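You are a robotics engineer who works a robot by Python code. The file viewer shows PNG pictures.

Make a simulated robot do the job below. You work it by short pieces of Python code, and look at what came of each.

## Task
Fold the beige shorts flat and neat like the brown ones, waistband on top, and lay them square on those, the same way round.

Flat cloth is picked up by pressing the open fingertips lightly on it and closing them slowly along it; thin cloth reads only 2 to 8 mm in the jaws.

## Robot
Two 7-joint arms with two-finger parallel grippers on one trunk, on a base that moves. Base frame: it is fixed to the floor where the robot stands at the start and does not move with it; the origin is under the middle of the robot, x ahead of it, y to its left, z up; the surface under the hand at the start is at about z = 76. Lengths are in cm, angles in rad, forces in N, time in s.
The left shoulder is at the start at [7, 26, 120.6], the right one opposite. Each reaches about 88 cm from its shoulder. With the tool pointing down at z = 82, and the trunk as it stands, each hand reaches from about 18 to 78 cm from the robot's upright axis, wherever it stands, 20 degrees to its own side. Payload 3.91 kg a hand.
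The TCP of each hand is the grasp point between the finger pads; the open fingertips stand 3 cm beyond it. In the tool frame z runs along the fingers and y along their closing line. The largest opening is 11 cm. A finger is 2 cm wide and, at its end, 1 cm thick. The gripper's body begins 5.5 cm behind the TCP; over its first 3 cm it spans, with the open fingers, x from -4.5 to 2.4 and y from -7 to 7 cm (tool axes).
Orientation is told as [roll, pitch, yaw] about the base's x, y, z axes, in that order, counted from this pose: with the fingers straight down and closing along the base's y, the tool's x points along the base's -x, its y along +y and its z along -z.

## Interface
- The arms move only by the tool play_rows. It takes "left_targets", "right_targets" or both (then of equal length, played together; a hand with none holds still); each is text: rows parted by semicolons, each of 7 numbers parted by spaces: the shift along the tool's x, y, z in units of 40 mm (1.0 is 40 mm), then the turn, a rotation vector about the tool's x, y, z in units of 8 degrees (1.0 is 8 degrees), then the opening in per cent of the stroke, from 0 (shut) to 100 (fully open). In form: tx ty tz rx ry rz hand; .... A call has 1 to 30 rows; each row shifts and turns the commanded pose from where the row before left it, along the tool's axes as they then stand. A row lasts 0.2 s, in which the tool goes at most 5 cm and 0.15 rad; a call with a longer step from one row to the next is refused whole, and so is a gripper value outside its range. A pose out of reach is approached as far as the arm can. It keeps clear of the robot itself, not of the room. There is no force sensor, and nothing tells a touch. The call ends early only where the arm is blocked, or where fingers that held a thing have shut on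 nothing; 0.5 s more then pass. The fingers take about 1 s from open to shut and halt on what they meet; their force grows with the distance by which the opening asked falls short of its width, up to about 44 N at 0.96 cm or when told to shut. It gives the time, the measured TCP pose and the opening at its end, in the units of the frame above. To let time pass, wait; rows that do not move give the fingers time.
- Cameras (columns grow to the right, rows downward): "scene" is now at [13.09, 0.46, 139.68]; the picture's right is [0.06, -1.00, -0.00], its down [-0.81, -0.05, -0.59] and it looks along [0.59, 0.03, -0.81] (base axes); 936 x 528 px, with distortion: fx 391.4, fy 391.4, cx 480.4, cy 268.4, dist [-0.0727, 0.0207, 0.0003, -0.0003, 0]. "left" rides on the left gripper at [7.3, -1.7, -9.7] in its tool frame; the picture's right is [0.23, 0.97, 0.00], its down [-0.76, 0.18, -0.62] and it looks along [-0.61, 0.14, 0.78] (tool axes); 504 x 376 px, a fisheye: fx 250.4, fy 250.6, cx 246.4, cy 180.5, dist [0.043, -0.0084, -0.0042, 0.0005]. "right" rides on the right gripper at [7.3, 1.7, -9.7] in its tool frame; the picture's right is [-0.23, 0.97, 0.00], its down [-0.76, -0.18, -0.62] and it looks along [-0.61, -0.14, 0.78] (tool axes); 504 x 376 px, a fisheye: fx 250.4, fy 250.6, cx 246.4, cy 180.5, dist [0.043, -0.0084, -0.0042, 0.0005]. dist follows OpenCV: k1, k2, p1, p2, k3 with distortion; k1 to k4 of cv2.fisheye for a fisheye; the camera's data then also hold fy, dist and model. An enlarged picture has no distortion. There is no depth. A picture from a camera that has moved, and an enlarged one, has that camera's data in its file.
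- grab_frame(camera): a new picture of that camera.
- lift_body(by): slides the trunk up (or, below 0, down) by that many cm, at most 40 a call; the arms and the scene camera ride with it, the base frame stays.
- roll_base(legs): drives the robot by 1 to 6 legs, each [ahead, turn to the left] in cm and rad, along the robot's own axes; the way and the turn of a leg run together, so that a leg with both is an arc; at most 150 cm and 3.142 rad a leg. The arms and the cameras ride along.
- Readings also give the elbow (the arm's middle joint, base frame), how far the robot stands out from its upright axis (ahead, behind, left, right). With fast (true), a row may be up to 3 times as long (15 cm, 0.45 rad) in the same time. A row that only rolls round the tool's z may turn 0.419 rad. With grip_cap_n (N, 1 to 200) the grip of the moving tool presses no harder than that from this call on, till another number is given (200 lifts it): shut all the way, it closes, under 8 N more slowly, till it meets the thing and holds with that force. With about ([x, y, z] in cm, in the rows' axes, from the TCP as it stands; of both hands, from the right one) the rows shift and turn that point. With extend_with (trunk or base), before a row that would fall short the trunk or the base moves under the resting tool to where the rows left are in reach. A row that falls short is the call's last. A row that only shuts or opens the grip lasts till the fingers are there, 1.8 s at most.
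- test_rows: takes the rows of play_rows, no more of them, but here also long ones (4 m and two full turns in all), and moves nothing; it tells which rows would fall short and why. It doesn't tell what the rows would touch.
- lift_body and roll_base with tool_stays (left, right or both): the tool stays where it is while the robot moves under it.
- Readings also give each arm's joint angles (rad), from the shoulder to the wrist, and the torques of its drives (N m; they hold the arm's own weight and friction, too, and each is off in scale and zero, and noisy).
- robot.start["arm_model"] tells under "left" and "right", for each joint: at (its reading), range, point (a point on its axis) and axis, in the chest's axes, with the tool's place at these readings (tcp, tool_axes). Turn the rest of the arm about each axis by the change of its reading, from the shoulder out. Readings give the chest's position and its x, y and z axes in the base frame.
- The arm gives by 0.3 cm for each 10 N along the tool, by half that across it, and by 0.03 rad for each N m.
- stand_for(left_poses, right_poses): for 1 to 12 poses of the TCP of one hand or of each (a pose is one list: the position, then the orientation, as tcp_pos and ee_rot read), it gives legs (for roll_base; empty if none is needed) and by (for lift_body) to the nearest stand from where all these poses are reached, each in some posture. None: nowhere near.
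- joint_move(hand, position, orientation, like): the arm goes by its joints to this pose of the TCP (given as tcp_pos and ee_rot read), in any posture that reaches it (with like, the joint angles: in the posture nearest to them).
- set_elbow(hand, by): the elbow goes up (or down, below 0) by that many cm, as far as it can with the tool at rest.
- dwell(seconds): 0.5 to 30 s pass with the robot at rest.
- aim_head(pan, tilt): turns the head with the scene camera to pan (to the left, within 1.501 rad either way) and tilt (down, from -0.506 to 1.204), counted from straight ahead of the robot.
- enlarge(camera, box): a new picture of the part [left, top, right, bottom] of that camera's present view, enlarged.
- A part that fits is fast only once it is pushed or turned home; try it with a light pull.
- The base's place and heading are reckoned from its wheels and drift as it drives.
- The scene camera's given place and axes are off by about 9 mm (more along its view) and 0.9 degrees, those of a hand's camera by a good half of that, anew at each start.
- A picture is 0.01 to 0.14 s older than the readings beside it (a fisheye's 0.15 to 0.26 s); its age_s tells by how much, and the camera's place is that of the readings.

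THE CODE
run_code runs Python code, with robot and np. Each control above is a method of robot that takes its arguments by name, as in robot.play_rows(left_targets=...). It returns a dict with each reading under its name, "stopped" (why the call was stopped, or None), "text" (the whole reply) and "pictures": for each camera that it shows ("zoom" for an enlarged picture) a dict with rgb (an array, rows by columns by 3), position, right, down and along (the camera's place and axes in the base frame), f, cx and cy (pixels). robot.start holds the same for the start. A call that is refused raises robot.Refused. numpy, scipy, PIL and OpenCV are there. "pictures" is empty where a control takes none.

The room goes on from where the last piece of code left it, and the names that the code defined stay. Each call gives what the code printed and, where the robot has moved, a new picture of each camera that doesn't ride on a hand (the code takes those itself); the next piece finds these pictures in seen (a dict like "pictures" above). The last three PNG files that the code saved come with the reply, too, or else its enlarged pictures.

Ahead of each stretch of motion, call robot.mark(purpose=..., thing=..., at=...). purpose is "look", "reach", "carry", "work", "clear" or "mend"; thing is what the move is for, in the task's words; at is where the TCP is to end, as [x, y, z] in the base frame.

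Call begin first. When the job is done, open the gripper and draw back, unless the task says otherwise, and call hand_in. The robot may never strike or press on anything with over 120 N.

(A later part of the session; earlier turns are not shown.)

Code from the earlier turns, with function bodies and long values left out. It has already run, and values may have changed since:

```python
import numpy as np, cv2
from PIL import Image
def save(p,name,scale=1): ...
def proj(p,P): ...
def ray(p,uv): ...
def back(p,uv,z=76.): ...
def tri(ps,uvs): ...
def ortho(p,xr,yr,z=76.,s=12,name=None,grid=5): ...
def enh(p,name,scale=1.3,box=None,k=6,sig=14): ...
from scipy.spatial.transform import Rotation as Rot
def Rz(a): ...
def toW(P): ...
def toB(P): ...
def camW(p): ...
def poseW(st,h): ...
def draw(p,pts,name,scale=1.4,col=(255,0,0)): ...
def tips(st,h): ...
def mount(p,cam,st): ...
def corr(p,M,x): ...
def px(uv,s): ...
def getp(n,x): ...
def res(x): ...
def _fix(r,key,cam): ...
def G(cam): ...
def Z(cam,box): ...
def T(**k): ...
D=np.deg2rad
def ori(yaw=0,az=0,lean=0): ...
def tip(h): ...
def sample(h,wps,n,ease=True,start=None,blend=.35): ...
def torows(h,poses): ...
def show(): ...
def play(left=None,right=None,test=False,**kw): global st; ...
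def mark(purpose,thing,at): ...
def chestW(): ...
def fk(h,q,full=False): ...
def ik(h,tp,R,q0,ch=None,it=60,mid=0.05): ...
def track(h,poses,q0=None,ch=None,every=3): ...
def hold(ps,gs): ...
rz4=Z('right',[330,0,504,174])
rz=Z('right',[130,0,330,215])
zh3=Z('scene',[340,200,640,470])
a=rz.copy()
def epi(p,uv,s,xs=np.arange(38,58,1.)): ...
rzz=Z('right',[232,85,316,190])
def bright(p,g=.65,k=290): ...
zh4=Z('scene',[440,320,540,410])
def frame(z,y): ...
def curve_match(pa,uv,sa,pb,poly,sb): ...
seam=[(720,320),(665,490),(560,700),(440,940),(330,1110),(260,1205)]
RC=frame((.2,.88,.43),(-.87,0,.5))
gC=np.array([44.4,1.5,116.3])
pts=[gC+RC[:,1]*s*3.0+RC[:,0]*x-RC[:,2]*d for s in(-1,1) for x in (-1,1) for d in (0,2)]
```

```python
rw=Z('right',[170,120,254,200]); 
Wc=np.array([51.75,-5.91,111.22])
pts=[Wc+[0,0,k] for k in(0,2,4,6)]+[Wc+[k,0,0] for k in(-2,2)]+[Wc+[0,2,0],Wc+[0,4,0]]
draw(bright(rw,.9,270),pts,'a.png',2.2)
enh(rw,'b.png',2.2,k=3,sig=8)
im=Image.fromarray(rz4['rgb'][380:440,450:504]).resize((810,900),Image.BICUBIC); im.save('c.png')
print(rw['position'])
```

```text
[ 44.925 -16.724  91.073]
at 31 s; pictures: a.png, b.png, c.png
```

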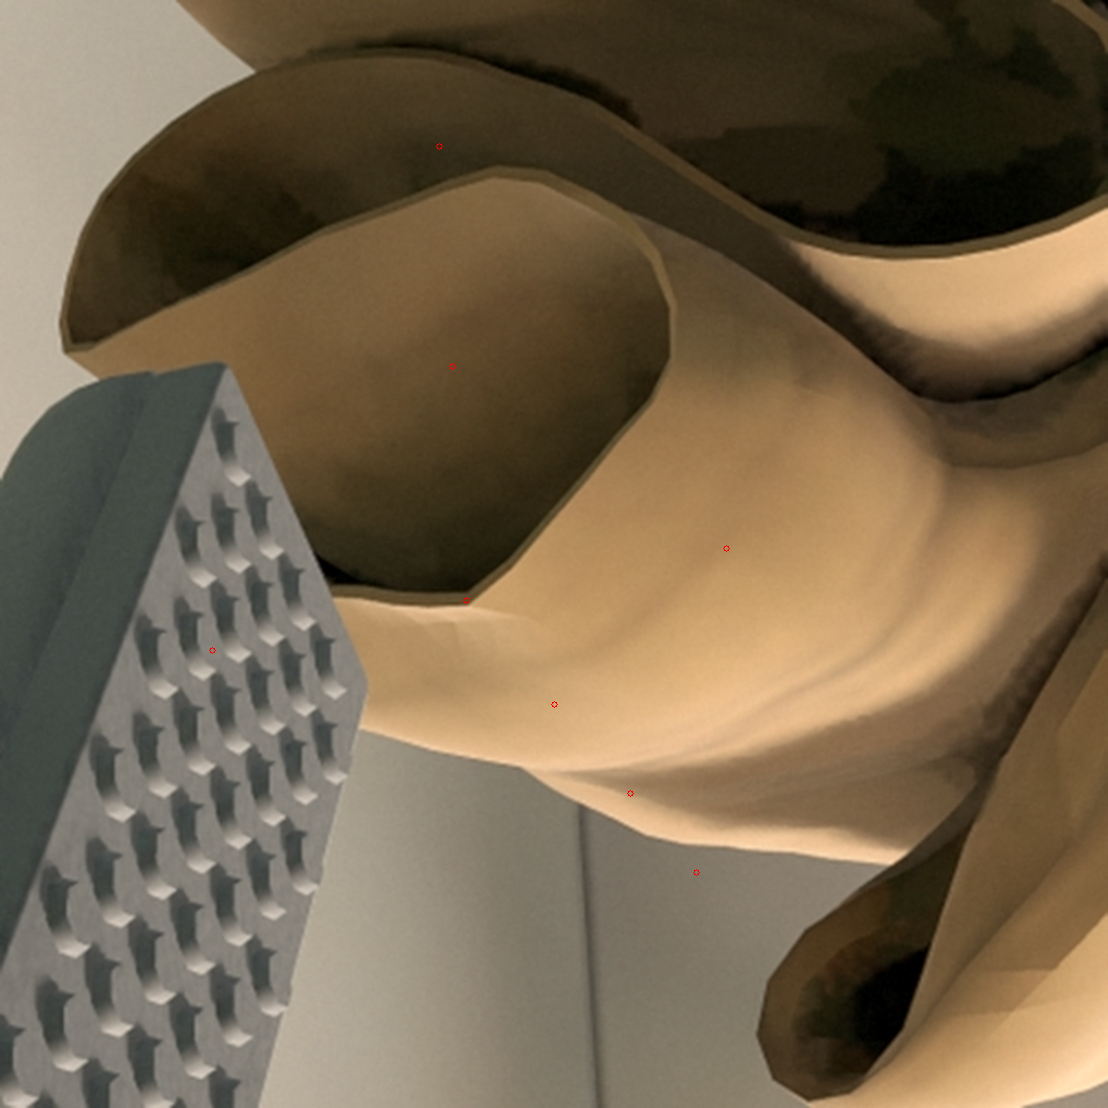

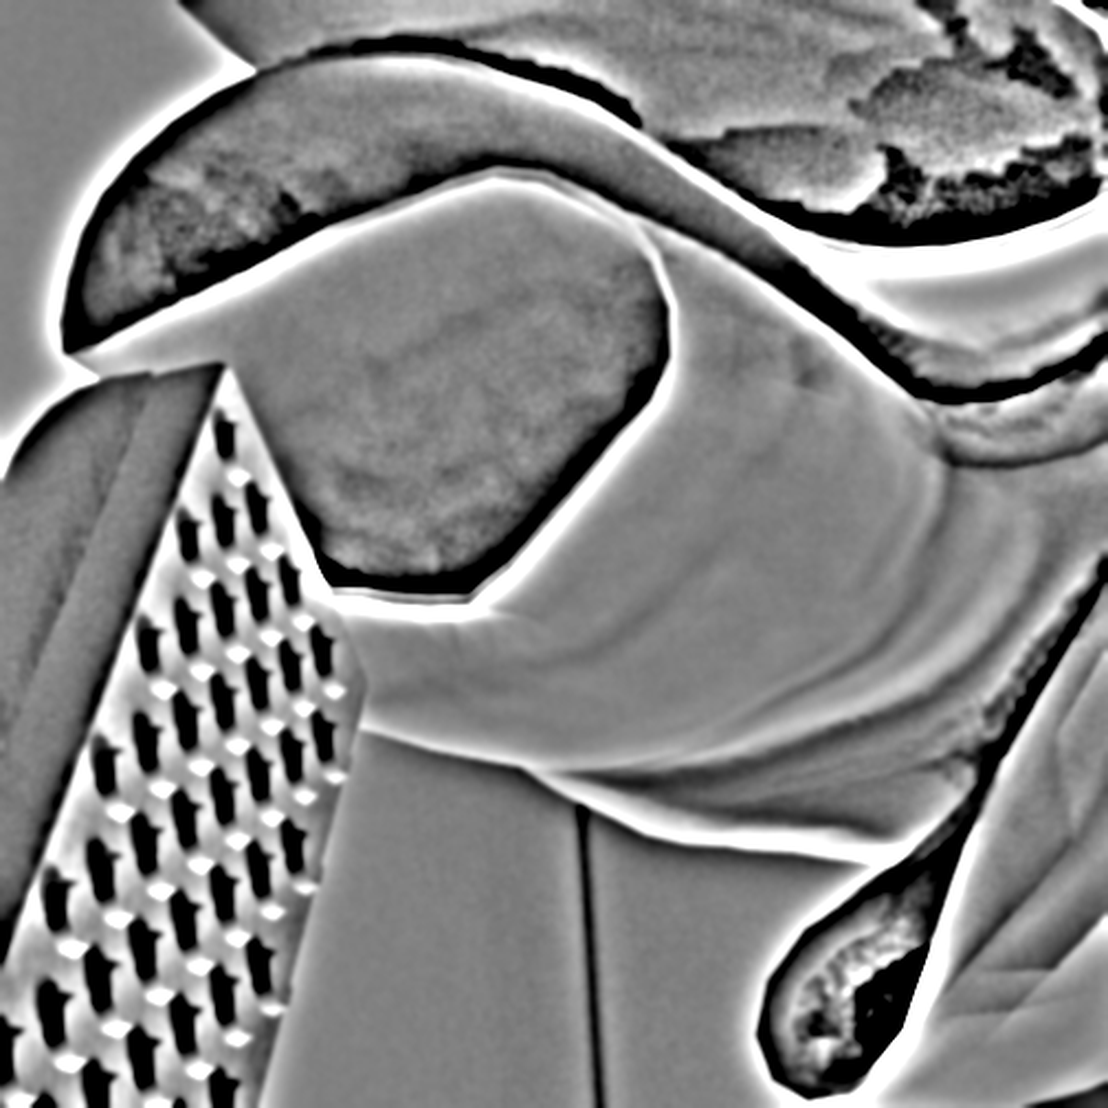

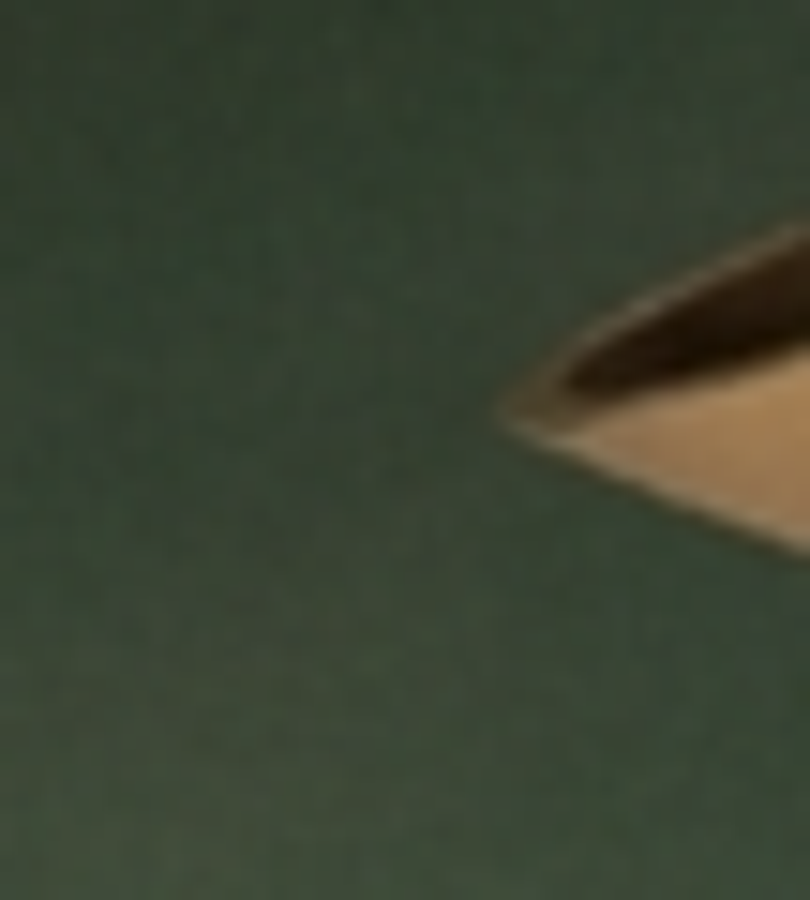

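```python
zh5=Z('scene',[395,330,480,420]); save(zh5,'a.png',1.4)
rf=Z('right',[160,10,290,130]); 
b1=[(527,133),(518,190),(530,250),(570,310),(690,425)]; b2=[(527,133),(590,200),(645,280),(690,420)]; sm=[(527,133),(400,255),(255,358),(200,460),(183,540)]
for uv in [(484,556),(497,535),(525,515)]: print('near rim',uv,curve_match(zh3,uv,1.4,rz,b2,2.4),curve_match(zh3,uv,1.4,rz,b1,2.4))
for uv in [(500,557),(530,549)]: print('low rim',uv,curve_match(zh3,uv,1.4,rz,b1,2.4))
for uv in [(461,535),(445,490),(438,452)]: print('seam',uv,curve_match(zh3,uv,1.4,rz,sm,2.4))
F=np.array([48.32,9.18,104.75])
draw(bright(rf,.8,280),[F+[0,0,k] for k in(0,2,4,6)]+[F+[k,0,0] for k in(-2,2,4)]+[F+[0,2,0]],'b.png',2.2)
```

```text
near rim (484, 556) (array([ 46.64,   7.94, 107.42]), 0.0) (array([ 48.64,   8.43, 105.1 ]), 0.0)
near rim (497, 535) (array([ 46.49,   7.28, 108.88]), 0.01) (array([ 48.69,   7.77, 106.45]), 0.0)
near rim (525, 515) (array([ 46.48,   6.19, 109.85]), 0.24) (array([ 46.47,   6.16, 109.91]), 0.19)
low rim (500, 557) (array([ 48.66,   7.7 , 105.07]), 0.0)
low rim (530, 549) (array([ 48.27,   6.23, 106.14]), 0.0)
seam (461, 535) (array([ 49.48,   9.62, 105.46]), 0.01)
seam (445, 490) (array([ 51.07,  10.62, 106.62]), 0.01)
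seam (438, 452) (array([ 52.55,  11.21, 107.53]), 0.02)
at 31 s; pictures: a.png, b.png
```

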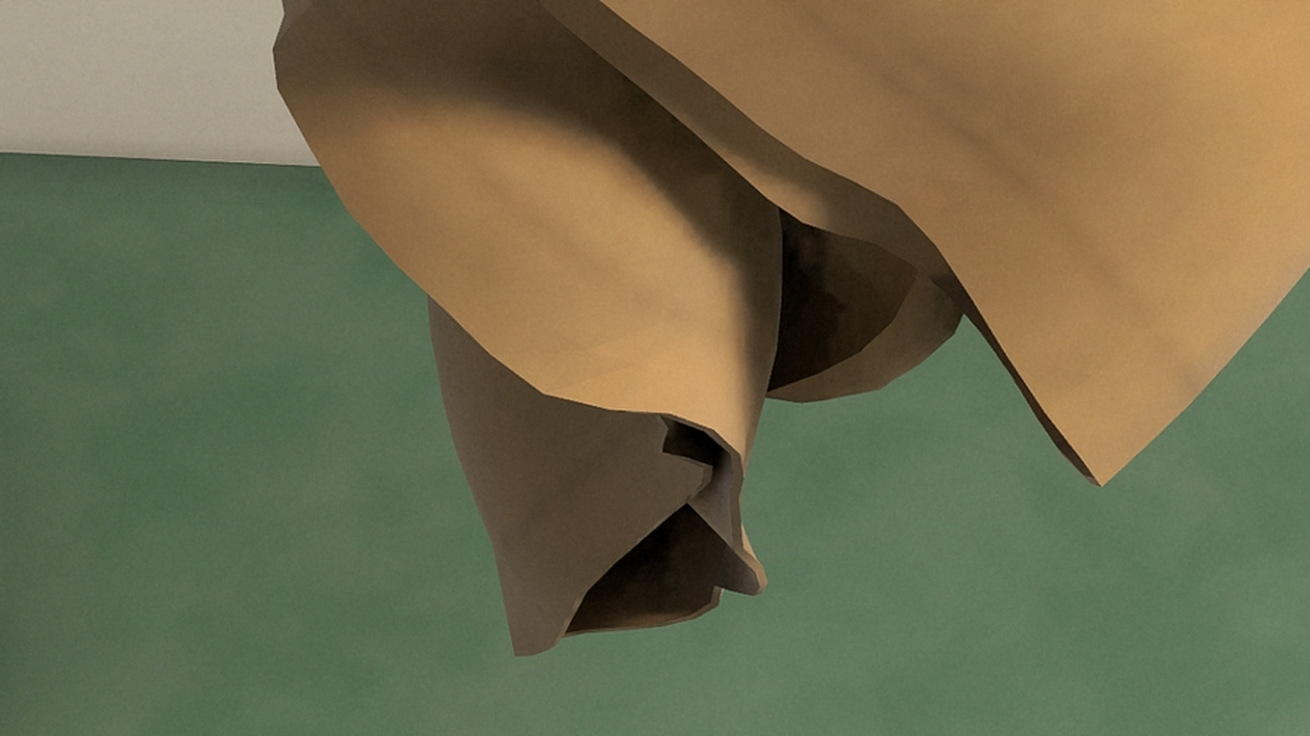

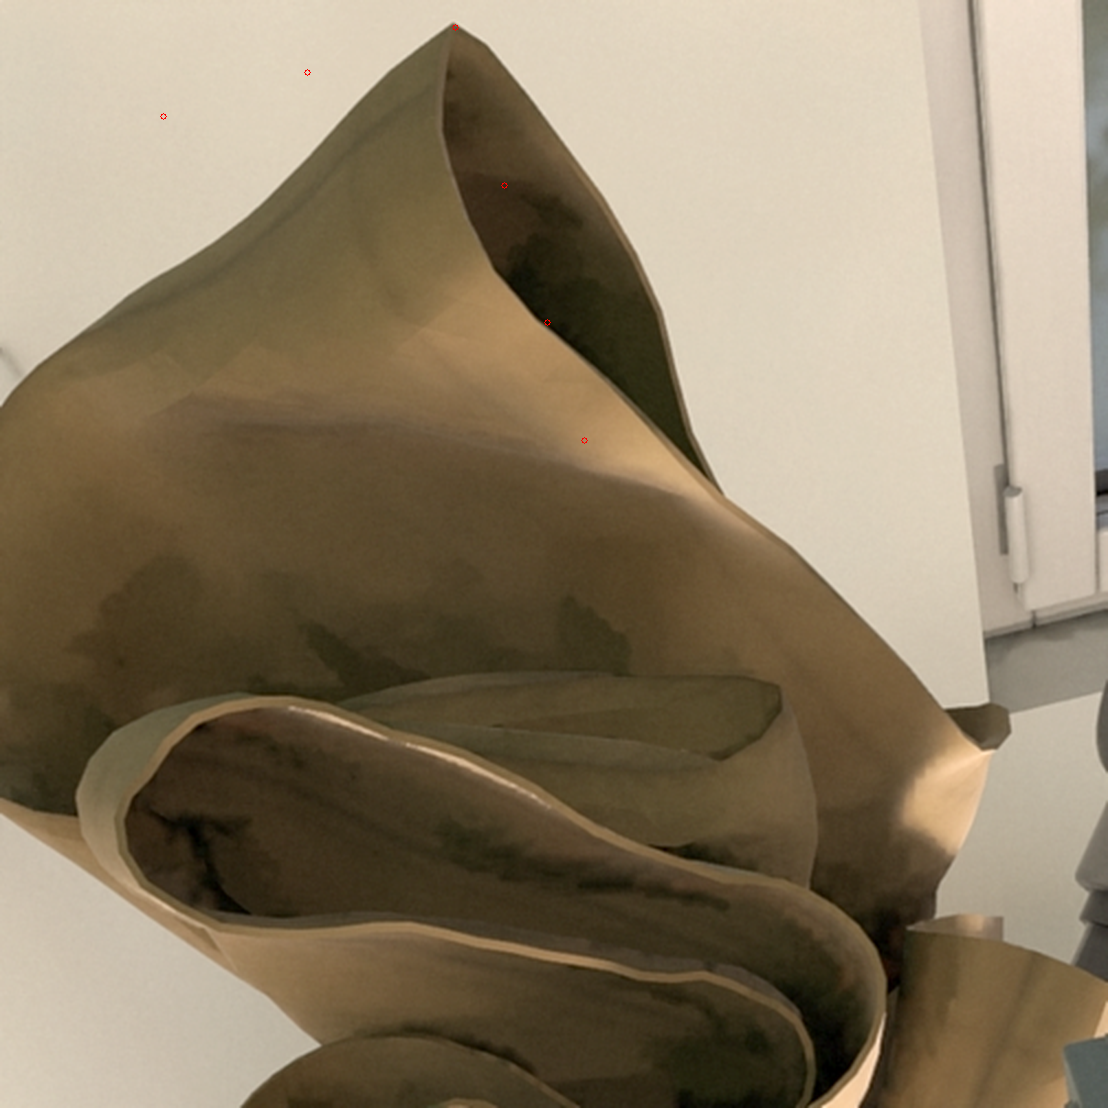

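```python
sF=np.array([.78,.37,.51]); tF=np.array([-.25,-.56,.79]); sF/=np.linalg.norm(sF); tF-=sF*(sF@tF); tF/=np.linalg.norm(tF); nF=np.cross(sF,tF)
for a in(10,25,40):
    RF=frame(np.cos(D(a))*sF+np.sin(D(a))*tF,nF)
    gF=F+2.6*sF+1.9*tF if a>20 else F+2.8*sF+1.4*tF
    p0,Rc=tip('right')
    print(a,RF[:,2].round(2),'rot',np.rad2deg(Rot.from_matrix(Rc.T@RF).as_rotvec()).round(0))
    Rm=frame((.45,.7,.55),(.5,-.6,.6))
    for wp in ([(gF-RF[:,2]*8,RF,45)],):
        ps=sample('right',wp,26); ps2=ps+sample('right',[(gF,RF,45)],4,start=ps[-1])
        play(right=ps2,test=True); track('right',ps2,every=7)
```

```text
10 [0.72 0.27 0.64] rot [-29. -74. 145.]
right rows 30 max step [2.    0.125]
right hand would fall short: row 22, 23, 24, 25, 27, 28, 29, 30 (row 22: the arm would meet the robot's body; short by 0.6 cm and 0.105 rad; another posture of the arm reaches the last pose; with extend_with the robot looks for a place from which the rows are in reach)
0 [ 47.  -9. 104.] [ 1.01  0.7  -1.8   1.68  0.86  0.85  1.45] err 0.0 elbow [ 31. -49. 104.]
7 [ 46.  -5. 103.] [ 0.62  0.4  -1.34  1.49  0.81  1.07  2.14] err 0.0 elbow [ 27. -39.  92.]
14 [ 45.   0. 103.] [ 0.27  0.1  -0.97  1.51  0.51  1.04  2.65] err 0.0 elbow [ 18. -28.  85.]
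21 [ 45.   6. 102.] [-0.11 -0.22 -0.61  1.7  -0.07  0.69  2.97] err 0.0 elbow [  5. -16.  84.]
23 [ 44.   7. 102.] [-0.24 -0.37 -0.44  1.74 -0.37  0.56  2.97] err 1.1 elbow [  1. -11.  86.]
24 [ 44.   7. 102.] [-0.26 -0.37 -0.45  1.75 -0.36  0.55  2.97] err 2.5 elbow [  0. -11.  86.]
25 [ 44.   7. 102.] [-0.27 -0.37 -0.46  1.75 -0.36  0.54  2.97] err 3.3 elbow [ -0. -11.  86.]
26 [ 46.   8. 103.] [-0.23 -0.37 -0.5   1.76 -0.3   0.51  2.97] err 4.0 elbow [  1. -11.  86.]
27 [ 47.   8. 105.] [-0.19 -0.37 -0.53  1.76 -0.24  0.47  2.97] err 4.6 elbow [  3. -11.  86.]
28 [ 49.   9. 106.] [-0.15 -0.37 -0.56  1.77 -0.18  0.43  2.97] err 5.3 elbow [  4. -11.  86.]
29 [ 50.   9. 107.] [-0.11 -0.37 -0.59  1.77 -0.12  0.38  2.97] err 6.0 elbow [  5. -11.  86.]
25 [0.6  0.1  0.79] rot [-46. -68. 135.]
right rows 30 max step [2.   0.12]
right hand would fall short: row 18, 19, 20, 21, 22, 23, 24, 25 (row 18: the arm would meet the robot's body; short by 0.5 cm and 0.07 rad; the last pose is in reach with the trunk moved by -5.0 cm; with extend_with the robot looks for a place from which the rows are in reach)
0 [ 47.  -9. 104.] [ 1.01  0.7  -1.8   1.67  0.86  0.85  1.45] err 0.0 elbow [ 31. -49. 104.]
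7 [ 46.  -4. 103.] [ 0.63  0.35 -1.28  1.39  0.78  1.21  2.15] err 0.0 elbow [ 28. -38.  91.]
14 [ 46.   1. 102.] [ 0.31 -0.02 -0.83  1.29  0.32  1.35  2.57] err 0.0 elbow [ 20. -24.  85.]
21 [ 45.   6. 102.] [ 0.01 -0.32 -0.53  1.38 -0.22  1.1   2.86] err 0.0 elbow [  9. -13.  85.]
23 [ 45.   8. 101.] [-0.07 -0.37 -0.49  1.44 -0.28  0.99  2.97] err 0.7 elbow [  7. -11.  86.]
24 [ 45.   8. 101.] [-0.09 -0.37 -0.48  1.45 -0.34  0.97  2.97] err 1.9 elbow [  6. -11.  86.]
25 [ 45.   8. 101.] [-0.1  -0.37 -0.47  1.45 -0.36  0.96  2.97] err 2.5 elbow [  6. -11.  86.]
26 [ 46.   8. 103.] [-0.08 -0.37 -0.47  1.47 -0.34  0.92  2.97] err 3.3 elbow [  7. -11.  86.]
27 [ 47.   9. 104.] [-0.05 -0.37 -0.48  1.49 -0.32  0.88  2.97] err 4.2 elbow [  8. -11.  86.]
28 [ 49.   9. 106.] [-0.02 -0.37 -0.49  1.51 -0.3   0.84  2.97] err 5.1 elbow [  9. -11.  86.]
29 [ 50.   9. 108.] [ 0.01 -0.37 -0.5   1.53 -0.27  0.8   2.97] err 5.9 elbow [ 10. -11.  86.]
40 [ 0.43 -0.08  0.9 ] rot [-62. -62. 125.]
right rows 30 max step [2.    0.116]
right hand would fall short: row 19, 20, 21, 22, 23, 24, 25, 30 (row 19: the arm would meet the robot's body; short by 0.5 cm and 0.052 rad; the last pose is in reach with the trunk moved by -25.0 cm; with extend_with the robot looks for a place from which the rows are in reach)
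0 [ 47.  -9. 104.] [ 1.01  0.7  -1.8   1.67  0.86  0.85  1.45] err 0.0 elbow [ 31. -49. 104.]
7 [ 47.  -4. 103.] [ 0.64  0.3  -1.23  1.29  0.74  1.34  2.14] err 0.0 elbow [ 29. -36.  92.]
14 [ 47.   2. 102.] [ 0.43 -0.12 -0.76  1.03  0.14  1.63  2.41] err 0.0 elbow [ 24. -21.  88.]
21 [ 46.   8. 101.] [ 0.48 -0.37 -0.6   0.65 -1.07  1.81  1.92] err 0.0 elbow [ 25. -12.  91.]
22 [ 46.   8. 101.] [ 0.54 -0.37 -0.74  0.59 -1.3   1.98  1.73] err 1.1 elbow [ 26. -11.  92.]
23 [ 46.   9. 101.] [ 0.53 -0.37 -0.74  0.6  -1.39  1.98  1.72] err 2.0 elbow [ 26. -11.  92.]
24 [ 46.   9. 100.] [ 0.52 -0.37 -0.73  0.61 -1.44  1.98  1.7 ] err 2.7 elbow [ 26. -11.  92.]
25 [ 46.  10. 100.] [ 0.51 -0.37 -0.73  0.62 -1.44  1.98  1.7 ] err 3.4 elbow [ 25. -11.  92.]
26 [ 47.  10. 102.] [ 0.53 -0.37 -0.7   0.62 -1.44  1.98  1.7 ] err 11.0 elbow [ 29. -11.  94.]
27 [ 48.   9. 104.] [ 0.67 -0.37 -0.96  0.53 -1.44  1.98  1.63] err 4.4 elbow [ 27. -12.  93.]
28 [ 49.   9. 106.] [ 0.6  -0.37 -0.66  0.6  -1.44  1.98  1.78] err 11.3 elbow [ 30. -11.  96.]
29 [ 50.   9. 108.] [ 0.74 -0.37 -0.92  0.51 -1.44  1.98  1.67] err 6.1 elbow [ 29. -12.  94.]
at 31 s; pictures: scene
```

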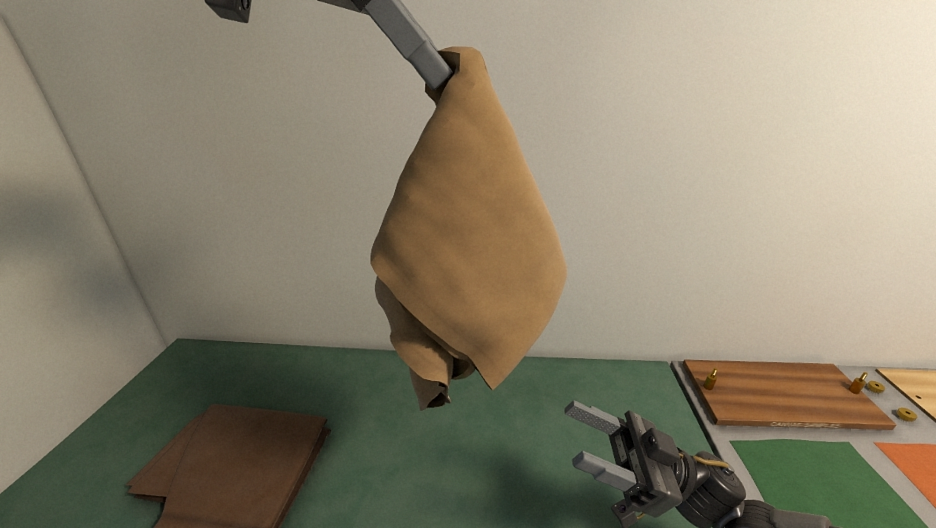

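```python
pL,RL=tip('left')
for rot,lean,pos in((-130,15,[44,4,141]),(-130,25,[42,6,141]),(-130,5,[44,4,141])):
    wp=[(np.array(pos)*k+pL*(1-k),ori(-90+rot*k,-90+rot*k,40*(1-k)+lean*k),0) for k in(1/3,2/3,1)]
    ps=sample('left',wp,22); print(rot,lean); play(left=ps,test=True); track('left',ps,every=100)
    R=Rz(D(rot)); s2,t2=R@sF,R@tF; F2=np.array(pos)+R@(F-pL)
    RF=frame(np.cos(D(105))*s2+np.sin(D(105))*t2,-np.cross(s2,t2)*np.sign(np.cross(s2,t2)[0])); print(F2,RF[:,2],RF[:,1])
    pr=sample('right',[(F2-RF[:,2]*7,RF,50),(F2+RF[:,2]*2,RF,50)],16); play(right=pr,test=True); track('right',pr,every=100)
```

```text
-130 15
left rows 22 max step [0.44  0.121]
left hand would fall short: row 13, 14, 16 (row 13: joint 6 at its end (1 is at the shoulder); short by 0.5 cm and 0.14 rad; another posture of the arm reaches the last pose; with extend_with the robot looks for a place from which the rows are in reach)
0 [ 50.   5. 141.] [ 2.55  0.39 -1.85  1.26 -1.05  1.19  1.46] err 0.0 elbow [ 30.  36. 150.]
11 [ 47.   4. 141.] [ 2.57  0.07 -2.35  0.96  0.11  1.98  1.19] err 1.3 elbow [ 29.  23. 152.]
12 [ 46.   4. 141.] [ 2.63  0.01 -2.46  0.98 -0.06  1.98  0.84] err 2.0 elbow [ 30.  25. 151.]
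13 [ 46.   4. 141.] [ 2.66 -0.02 -2.5   0.99 -0.05  1.98  0.71] err 2.4 elbow [ 29.  24. 152.]
14 [ 46.   4. 141.] [ 2.68 -0.05 -2.54  1.02  0.01  1.98  0.61] err 3.4 elbow [ 26.  20. 154.]
15 [ 45.   4. 141.] [ 2.74 -0.13 -2.54  1.02 -0.17  1.98  0.24] err 2.2 elbow [ 27.  21. 153.]
16 [ 45.   4. 141.] [ 2.7  -0.07 -2.54  1.03  0.14  1.98  0.5 ] err 4.7 elbow [ 24.  18. 154.]
17 [ 45.   4. 141.] [ 2.75 -0.14 -2.54  1.03  0.01  1.98  0.19] err 1.9 elbow [ 26.  20. 154.]
18 [ 44.   4. 141.] [ 2.72 -0.08 -2.54  1.04  0.31  1.98  0.43] err 4.2 elbow [ 24.  18. 154.]
19 [ 44.   4. 141.] [ 2.77 -0.15 -2.54  1.03  0.14  1.98  0.11] err 1.5 elbow [ 25.  20. 154.]
20 [ 44.   4. 141.] [ 2.73 -0.08 -2.54  1.05  0.41  1.98  0.39] err 4.0 elbow [ 23.  18. 154.]
21 [ 44.   4. 141.] [ 2.78 -0.15 -2.54  1.03  0.2   1.98  0.07] err 1.2 elbow [ 25.  20. 154.]
[ 48.156   2.572 104.714] [-0.203  0.749  0.631] [-0.939  0.035 -0.343]
right rows 16 max step [1.632 0.054]
every row is in reach
0 [ 47.  -9. 104.] [ 1.02  0.7  -1.81  1.67  0.86  0.84  1.42] err 0.0 elbow [ 31. -49. 104.]
15 [ 48.   4. 106.] [ 0.92  0.29 -1.59  1.36  0.79  1.02  1.14] err 0.0 elbow [ 35. -35.  98.]
-130 25
left rows 22 max step [0.527 0.12 ]
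left hand would fall short: row 12, 13, 14, 15, 16, 17, 19, 21 (row 12: joint 6 at its end (1 is at the shoulder); short by 0.4 cm and 0.105 rad; the last pose is in reach with the trunk moved by 5.0 cm; with extend_with the robot looks for a place from which the rows are in reach)
0 [ 50.   5. 141.] [ 2.55  0.39 -1.85  1.27 -1.05  1.18  1.46] err 0.0 elbow [ 30.  36. 150.]
10 [ 46.   6. 141.] [ 2.55  0.13 -2.3   1.   -0.07  1.98  1.17] err 0.7 elbow [ 32.  28. 150.]
11 [ 46.   6. 141.] [ 2.51  0.17 -2.22  1.03  0.18  1.98  1.37] err 1.8 elbow [ 30.  27. 151.]
12 [ 45.   6. 141.] [ 2.58  0.12 -2.32  1.05  0.08  1.98  1.1 ] err 2.9 elbow [ 28.  25. 153.]
13 [ 45.   6. 141.] [ 2.64  0.07 -2.41  1.08 -0.05  1.98  0.8 ] err 3.6 elbow [ 30.  27. 152.]
14 [ 44.   6. 141.] [ 2.71  0.01 -2.51  1.1  -0.13  1.98  0.53] err 4.3 elbow [ 28.  25. 153.]
15 [ 44.   6. 141.] [ 2.72 -0.01 -2.52  1.13 -0.04  1.98  0.48] err 4.3 elbow [ 28.  25. 153.]
16 [ 43.   6. 141.] [ 2.77 -0.1  -2.54  1.16 -0.12  1.98  0.18] err 4.1 elbow [ 26.  22. 154.]
17 [ 43.   6. 141.] [ 2.74 -0.04 -2.54  1.18  0.19  1.98  0.45] err 5.7 elbow [ 23.  19. 155.]
18 [ 43.   6. 141.] [ 2.8  -0.11 -2.54  1.18  0.07  1.98  0.13] err 4.1 elbow [ 25.  22. 154.]
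19 [ 42.   6. 141.] [ 2.76 -0.05 -2.54  1.2   0.35  1.98  0.4 ] err 5.4 elbow [ 22.  19. 155.]
20 [ 42.   6. 141.] [ 2.82 -0.12 -2.54  1.19  0.18  1.98  0.09] err 4.0 elbow [ 24.  21. 155.]
21 [ 42.   6. 141.] [ 2.78 -0.05 -2.54  1.21  0.42  1.98  0.38] err 5.4 elbow [ 22.  19. 155.]
[ 46.156   4.572 104.714] [-0.203  0.749  0.631] [-0.939  0.035 -0.343]
right rows 16 max step [1.632 0.054]
every row is in reach
0 [ 47.  -9. 104.] [ 1.02  0.7  -1.81  1.67  0.86  0.84  1.41] err 0.0 elbow [ 31. -49. 104.]
15 [ 46.   6. 106.] [ 0.93  0.28 -1.63  1.43  0.76  0.95  1.06] err 0.0 elbow [ 35. -35.  98.]
-130 5
left rows 22 max step [0.43  0.123]
every row is in reach
0 [ 50.   5. 141.] [ 2.55  0.38 -1.85  1.26 -1.05  1.19  1.45] err 0.0 elbow [ 29.  36. 150.]
13 [ 46.   4. 141.] [ 2.68 -0.06 -2.54  0.97  0.05  1.98  0.77] err 0.9 elbow [ 27.  21. 153.]
21 [ 44.   4. 141.] [ 2.74 -0.02 -2.51  1.07  0.75  1.9   0.69] err 0.0 elbow [ 25.  22. 154.]
[ 48.156   2.572 104.714] [-0.203  0.749  0.631] [-0.939  0.035 -0.343]
right rows 16 max step [1.632 0.054]
every row is in reach
0 [ 47.  -9. 104.] [ 1.02  0.7  -1.81  1.67  0.86  0.84  1.42] err 0.0 elbow [ 31. -49. 104.]
15 [ 48.   4. 106.] [ 0.92  0.29 -1.59  1.36  0.79  1.02  1.14] err 0.0 elbow [ 35. -35.  98.]
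at 31 s; pictures: scene
```

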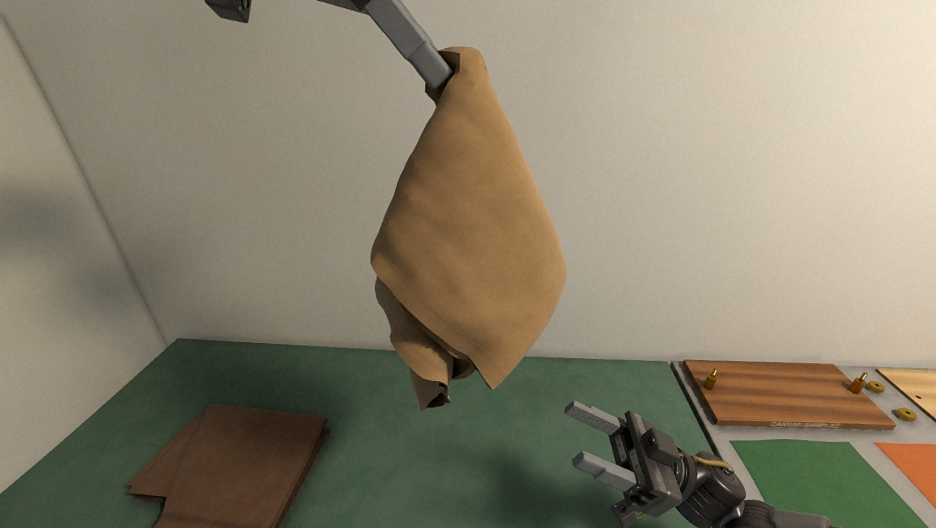

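```python
rot=-135; pos=np.array([46,7,141.])
wp=[(pos*k+pL*(1-k),ori(-90+rot*k,-90+20*k,40*(1-k)+15*k),0) for k in(1/3,2/3,1)]
ps=sample('left',wp,22); r=play(left=ps,test=True); track('left',ps,every=100)
if 'every row' in r['text']:
    mark('work','beige shorts',pos+[0,0,3])
    play(left=ps)
    r2=G('right'); save(r2,'a.png',2); zh3=Z('scene',[320,200,620,470]); save(zh3,'c.png',1.4)
```

```text
left rows 22 max step [0.256 0.128]
every row is in reach
0 [ 50.   5. 141.] [ 2.55  0.39 -1.84  1.28 -1.05  1.16  1.46] err 0.0 elbow [ 29.  37. 150.]
21 [ 46.   7. 141.] [ 2.92  0.1  -2.42  1.35 -0.69  1.42 -0.77] err 0.0 elbow [ 19.  27. 157.]
left tip [ 45.96   7.   140.99] z [ 0.09 -0.25 -0.96] y [-0.71 -0.69  0.11] w 0.39 q [2.922, 0.11, -2.409, 1.358, -0.705, 1.41, -0.771] tq [12.11, 2.55, 1.7, -9.63, 0.36, 0.07, -0.29]
right tip [ 46.99  -9.27 104.  ] z [0.   0.87 0.5 ] y [-1.  0. -0.] w 6.22 q [1.035, 0.709, -1.838, 1.686, 0.873, 0.826, 1.426] tq [12.62, 5.24, 7.91, 2.56, 2.23, 0.02, -0.03]
t 35.8 chest [  0.   -0.  120.5] stopped None
at 36 s; pictures: scene, a.png, c.png
```

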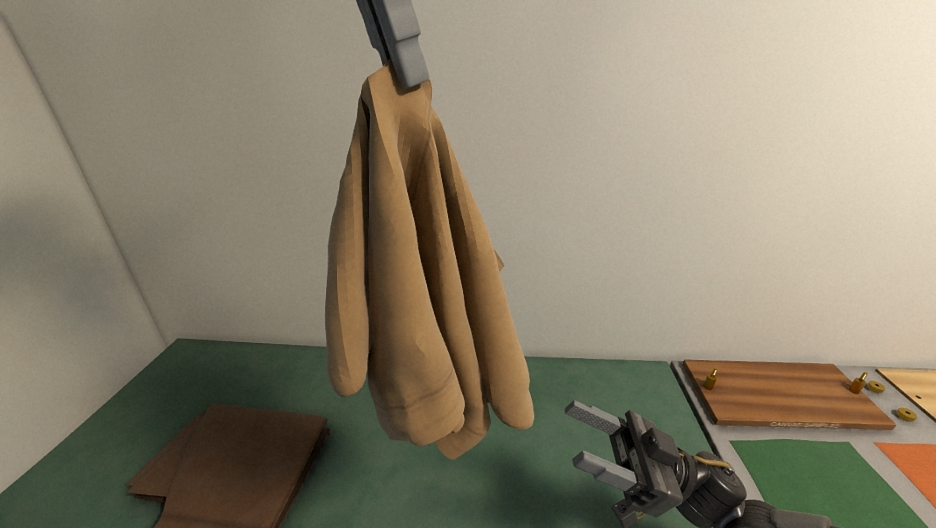

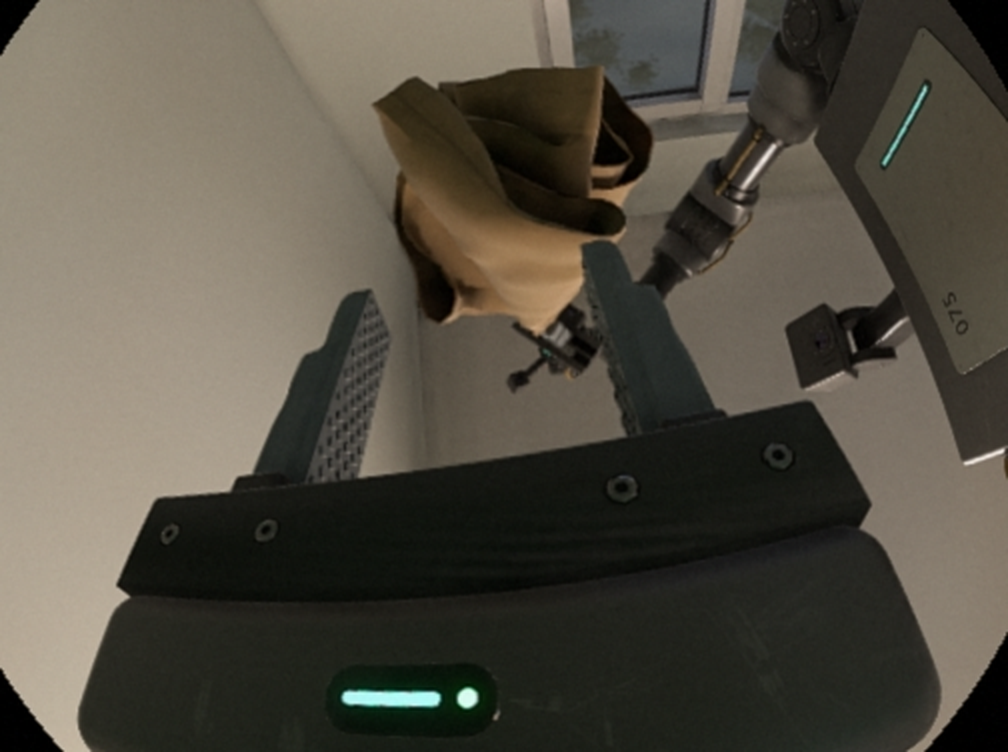

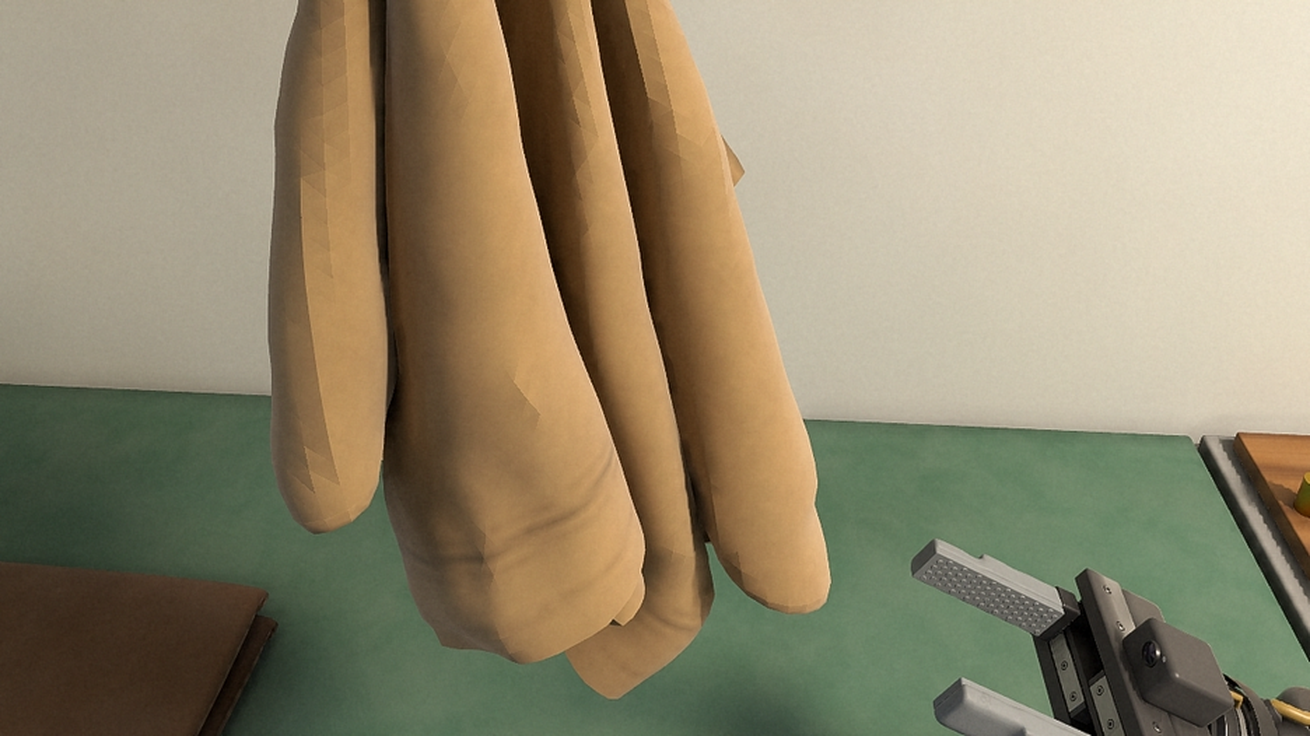

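```python
rz=Z('right',[170,15,340,175]); zh3=Z('scene',[320,200,620,470])
draw(bright(rz,.8,285),epi(zh3,(612,699),1.4,np.arange(38,56.))+epi(zh3,(745,175),1.4,np.arange(38,56.)),'a.png',2.4); save(zh3,'b.png',1.2)
print(rz['position'], ray(rz,[[80,90]]))
```

```text
[ 44.898 -16.766  91.094] [[0.2   0.832 0.518]]
at 37 s; pictures: a.png, b.png
```

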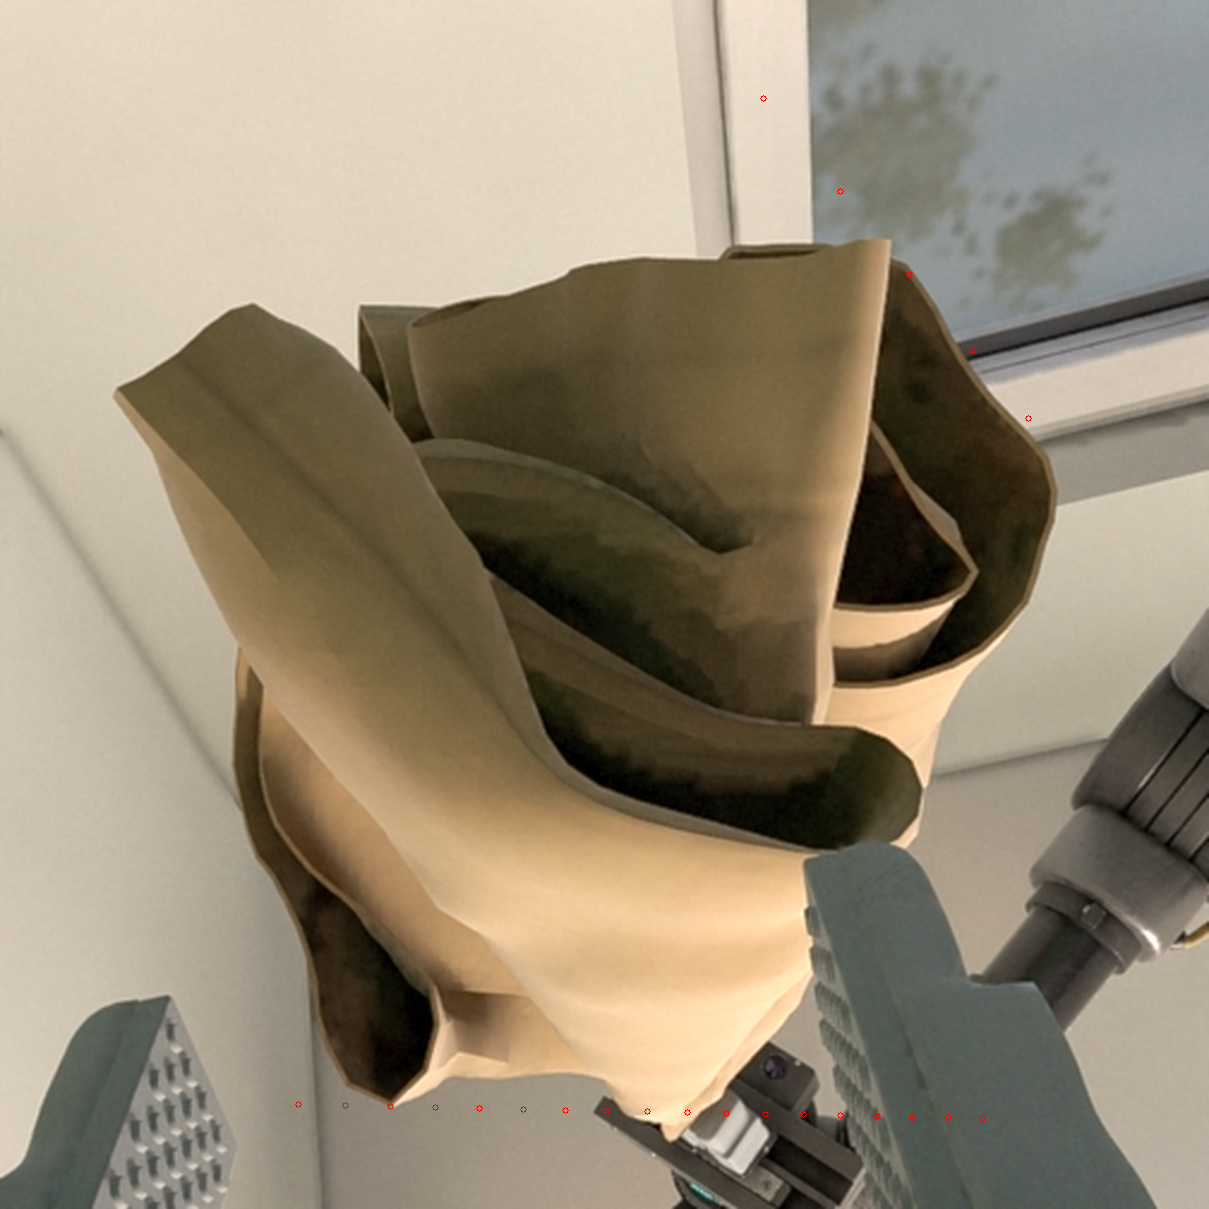

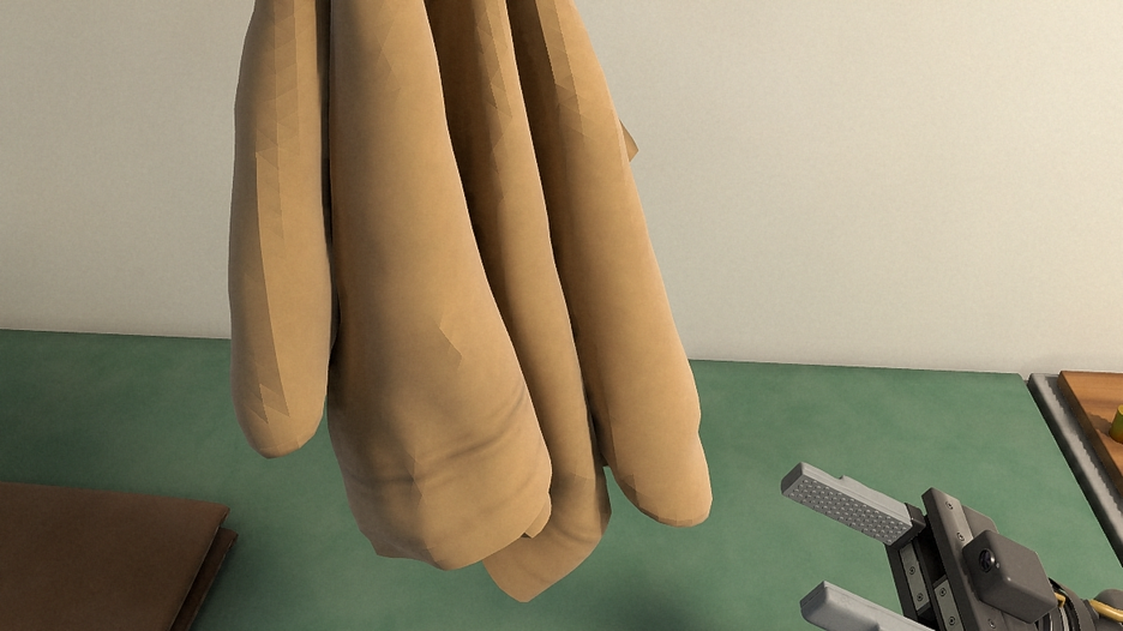

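```python
print('lobe',curve_match(zh3,(800,612),1.4,rz,[(700,830),(830,850),(905,838),(922,800),(900,745)],2.4))
rzA=rz
s_=np.array([-.7,-.47,.54]); RF=frame((.36,.75,.55),(-.72,.55,-.3)); Fg=np.array([49.7,3.3,103.2])
ps=sample('right',[(Fg+1.5*s_-RF[:,2]*6,RF,52)],9)
r=play(right=ps,test=True); track('right',ps,every=100)
if 'every row' in r['text']:
    mark('reach','beige shorts, hem corner',Fg)
    play(right=ps)
    r2=G('right'); save(r2,'b.png',2); rz=Z('right',[150,20,350,220])
    d=ray(rzA,px((180,355),2.4))[0]
    draw(bright(rz,.8,285),[rzA['position']+d*t for t in np.arange(20,31.)],'a.png',2.4)
```

```text
lobe (array([ 41.11,  -2.68, 111.61]), 0.0)
right rows 9 max step [1.257 0.103]
every row is in reach
0 [ 47.  -9. 104.] [ 1.02  0.71 -1.83  1.7   0.85  0.8   1.37] err 0.0 elbow [ 31. -50. 104.]
8 [ 46.  -2. 101.] [ 0.77  0.55 -1.74  1.82  0.89  0.42  0.5 ] err 0.0 elbow [ 28. -45.  96.]
left tip [ 45.96   7.03 140.97] z [ 0.09 -0.25 -0.96] y [-0.71 -0.7   0.11] w 0.39 q [2.922, 0.11, -2.409, 1.361, -0.705, 1.408, -0.768] tq [12.21, 2.94, 1.91, -9.18, 0.41, 0.03, -0.28]
right tip [ 46.51  -1.8  100.78] z [0.36 0.75 0.55] y [-0.75  0.59 -0.31] w 5.92 q [0.88, 0.517, -1.925, 1.799, 1.063, 0.38, 0.553] tq [10.82, 3.08, 6.93, 3.98, 2.12, 0.34, -0.06]
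t 39.4 chest [  0.   -0.  120.7] stopped None
at 39 s; pictures: scene, b.png, a.png
```

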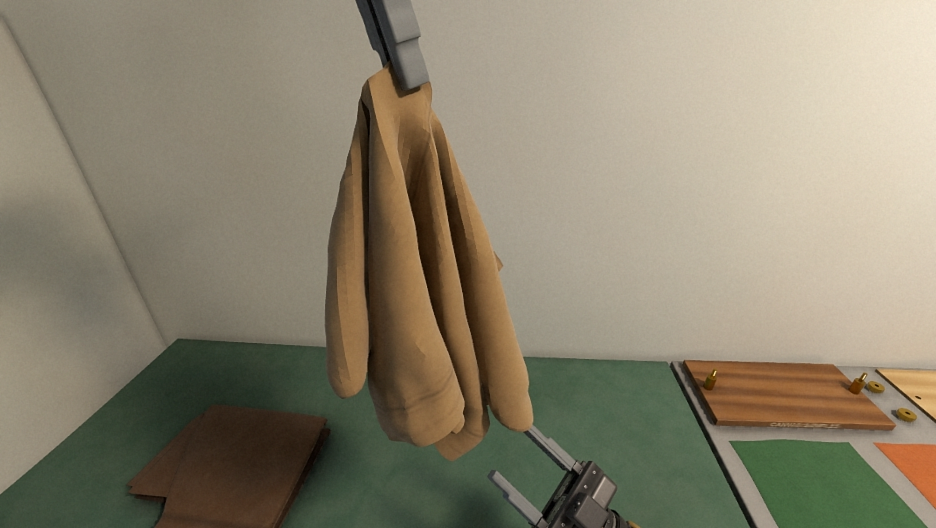

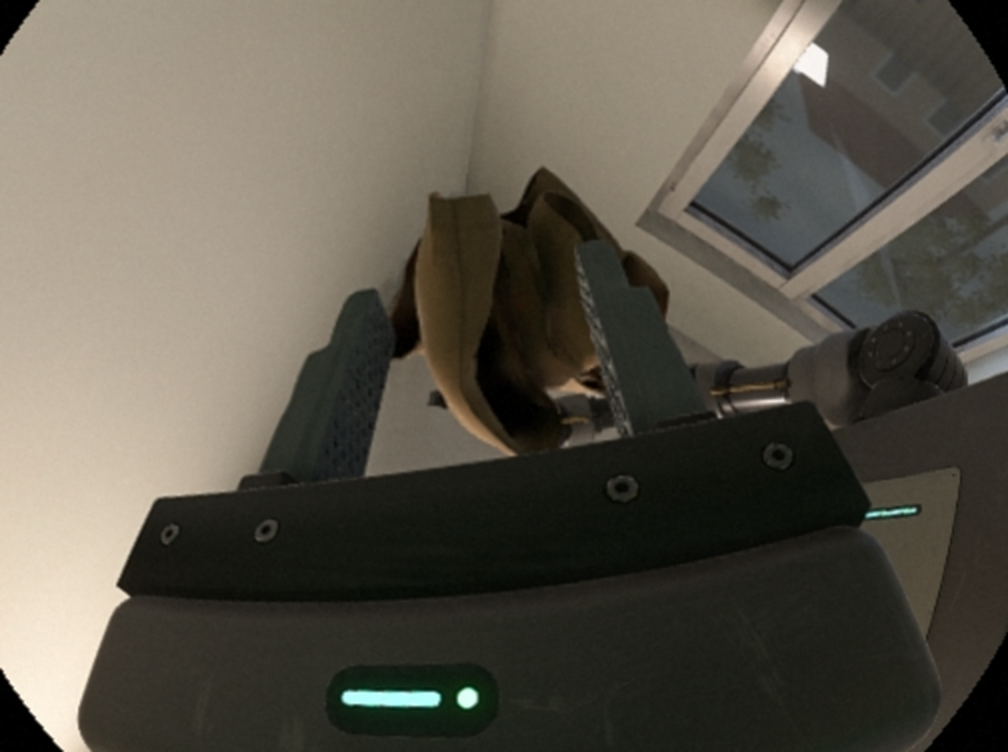

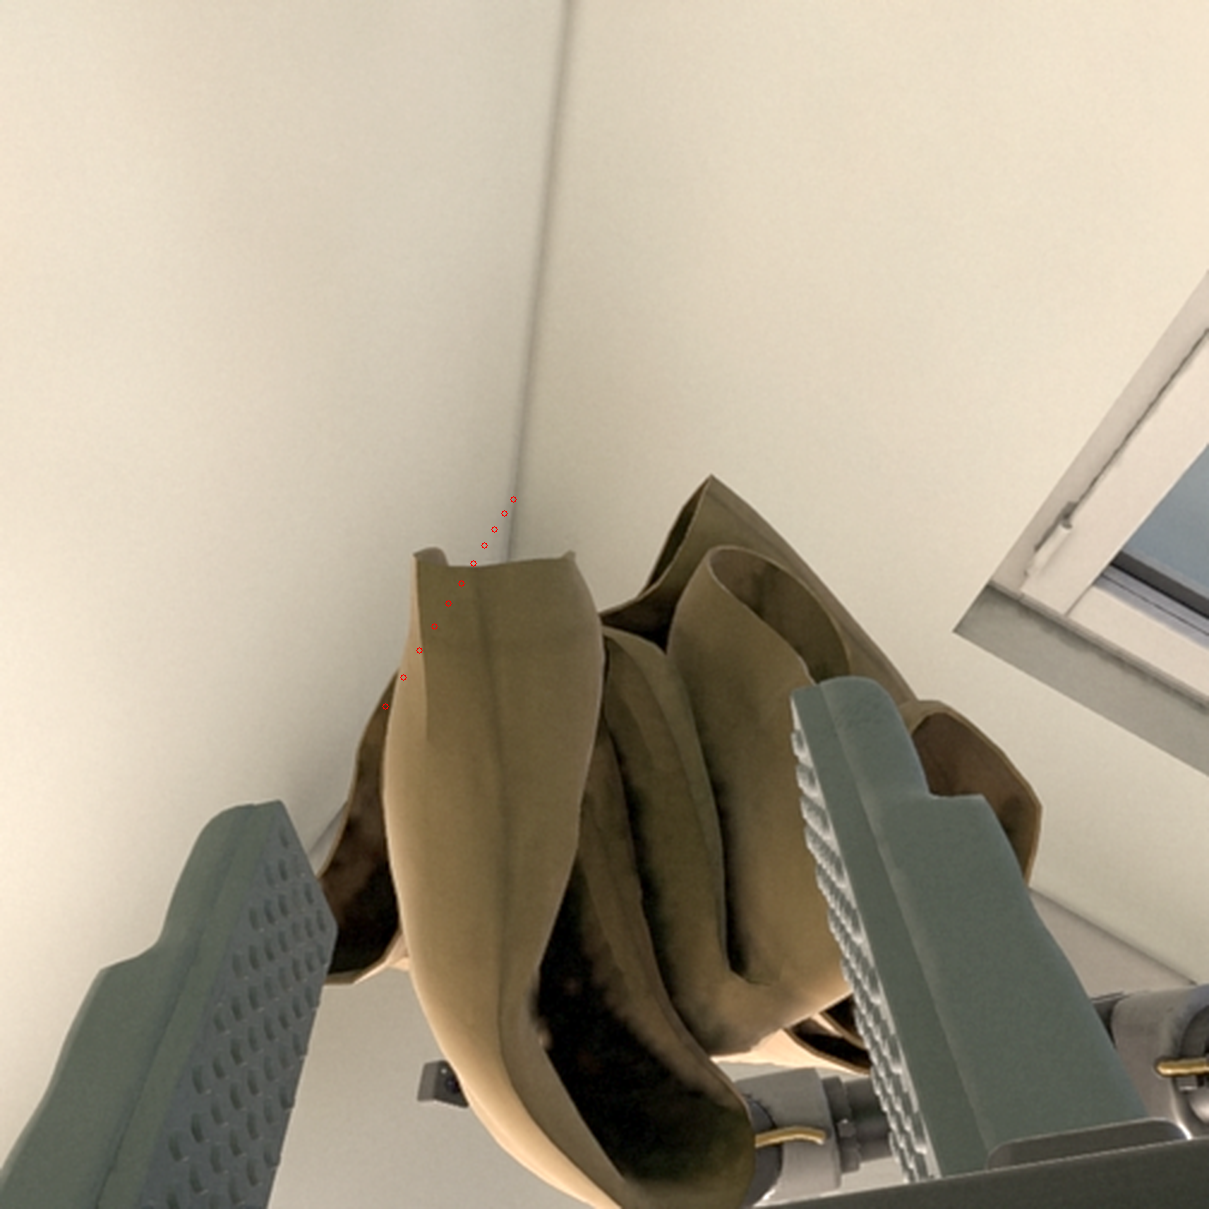

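```python
Fs,e=tri([rzA,rz],[px((180,355),2.4),px((470,567),2.4)]); print('seam end',Fs,e)
Fa,e=tri([rzA,rz],[px((117,390),2.4),px((414,553),2.4)]); print('a',Fa,e)
Fb,e=tri([rzA,rz],[px((253,305),2.4),px((571,553),2.4)]); print('b',Fb,e)
seam=[(470,567),(490,660),(502,780),(503,900),(500,1030),(525,1110),(600,1200)]
SP=[]
for uv in [(250,430),(330,505),(420,615),(500,725)]:
    P,e=curve_match(rzA,uv,2.4,rz,seam,2.4); print(uv,P,e); SP.append(P)
p0,Rc=tip('right')
for P in [Fs,Fa,Fb]+SP: print((Rc.T@(P-p0)).round(2))
```

```text
seam end [ 50.803   3.681 105.648] [0.01, 0.01]
a [ 51.802   3.423 105.735] [0.03, 0.03]
b [ 49.845   5.567 106.536] [0.07, 0.07]
(250, 430) [ 50.2    3.32 106.85] 0.01
(330, 505) [ 49.24   2.23 107.58] 0.01
(420, 615) [ 48.26   0.96 108.89] 0.0
(500, 725) [ 47.44  -0.21 110.42] 0.0
[ 0.28 -1.49  8.35]
[ 0.69 -2.42  8.57]
[-0.37  0.06  9.91]
[-1.09 -1.62  8.53]
[-2.52 -1.77  7.77]
[-4.47 -2.18  7.19]
[-6.46 -2.72  6.86]
at 39 s; pictures: none, as the robot has not moved
```

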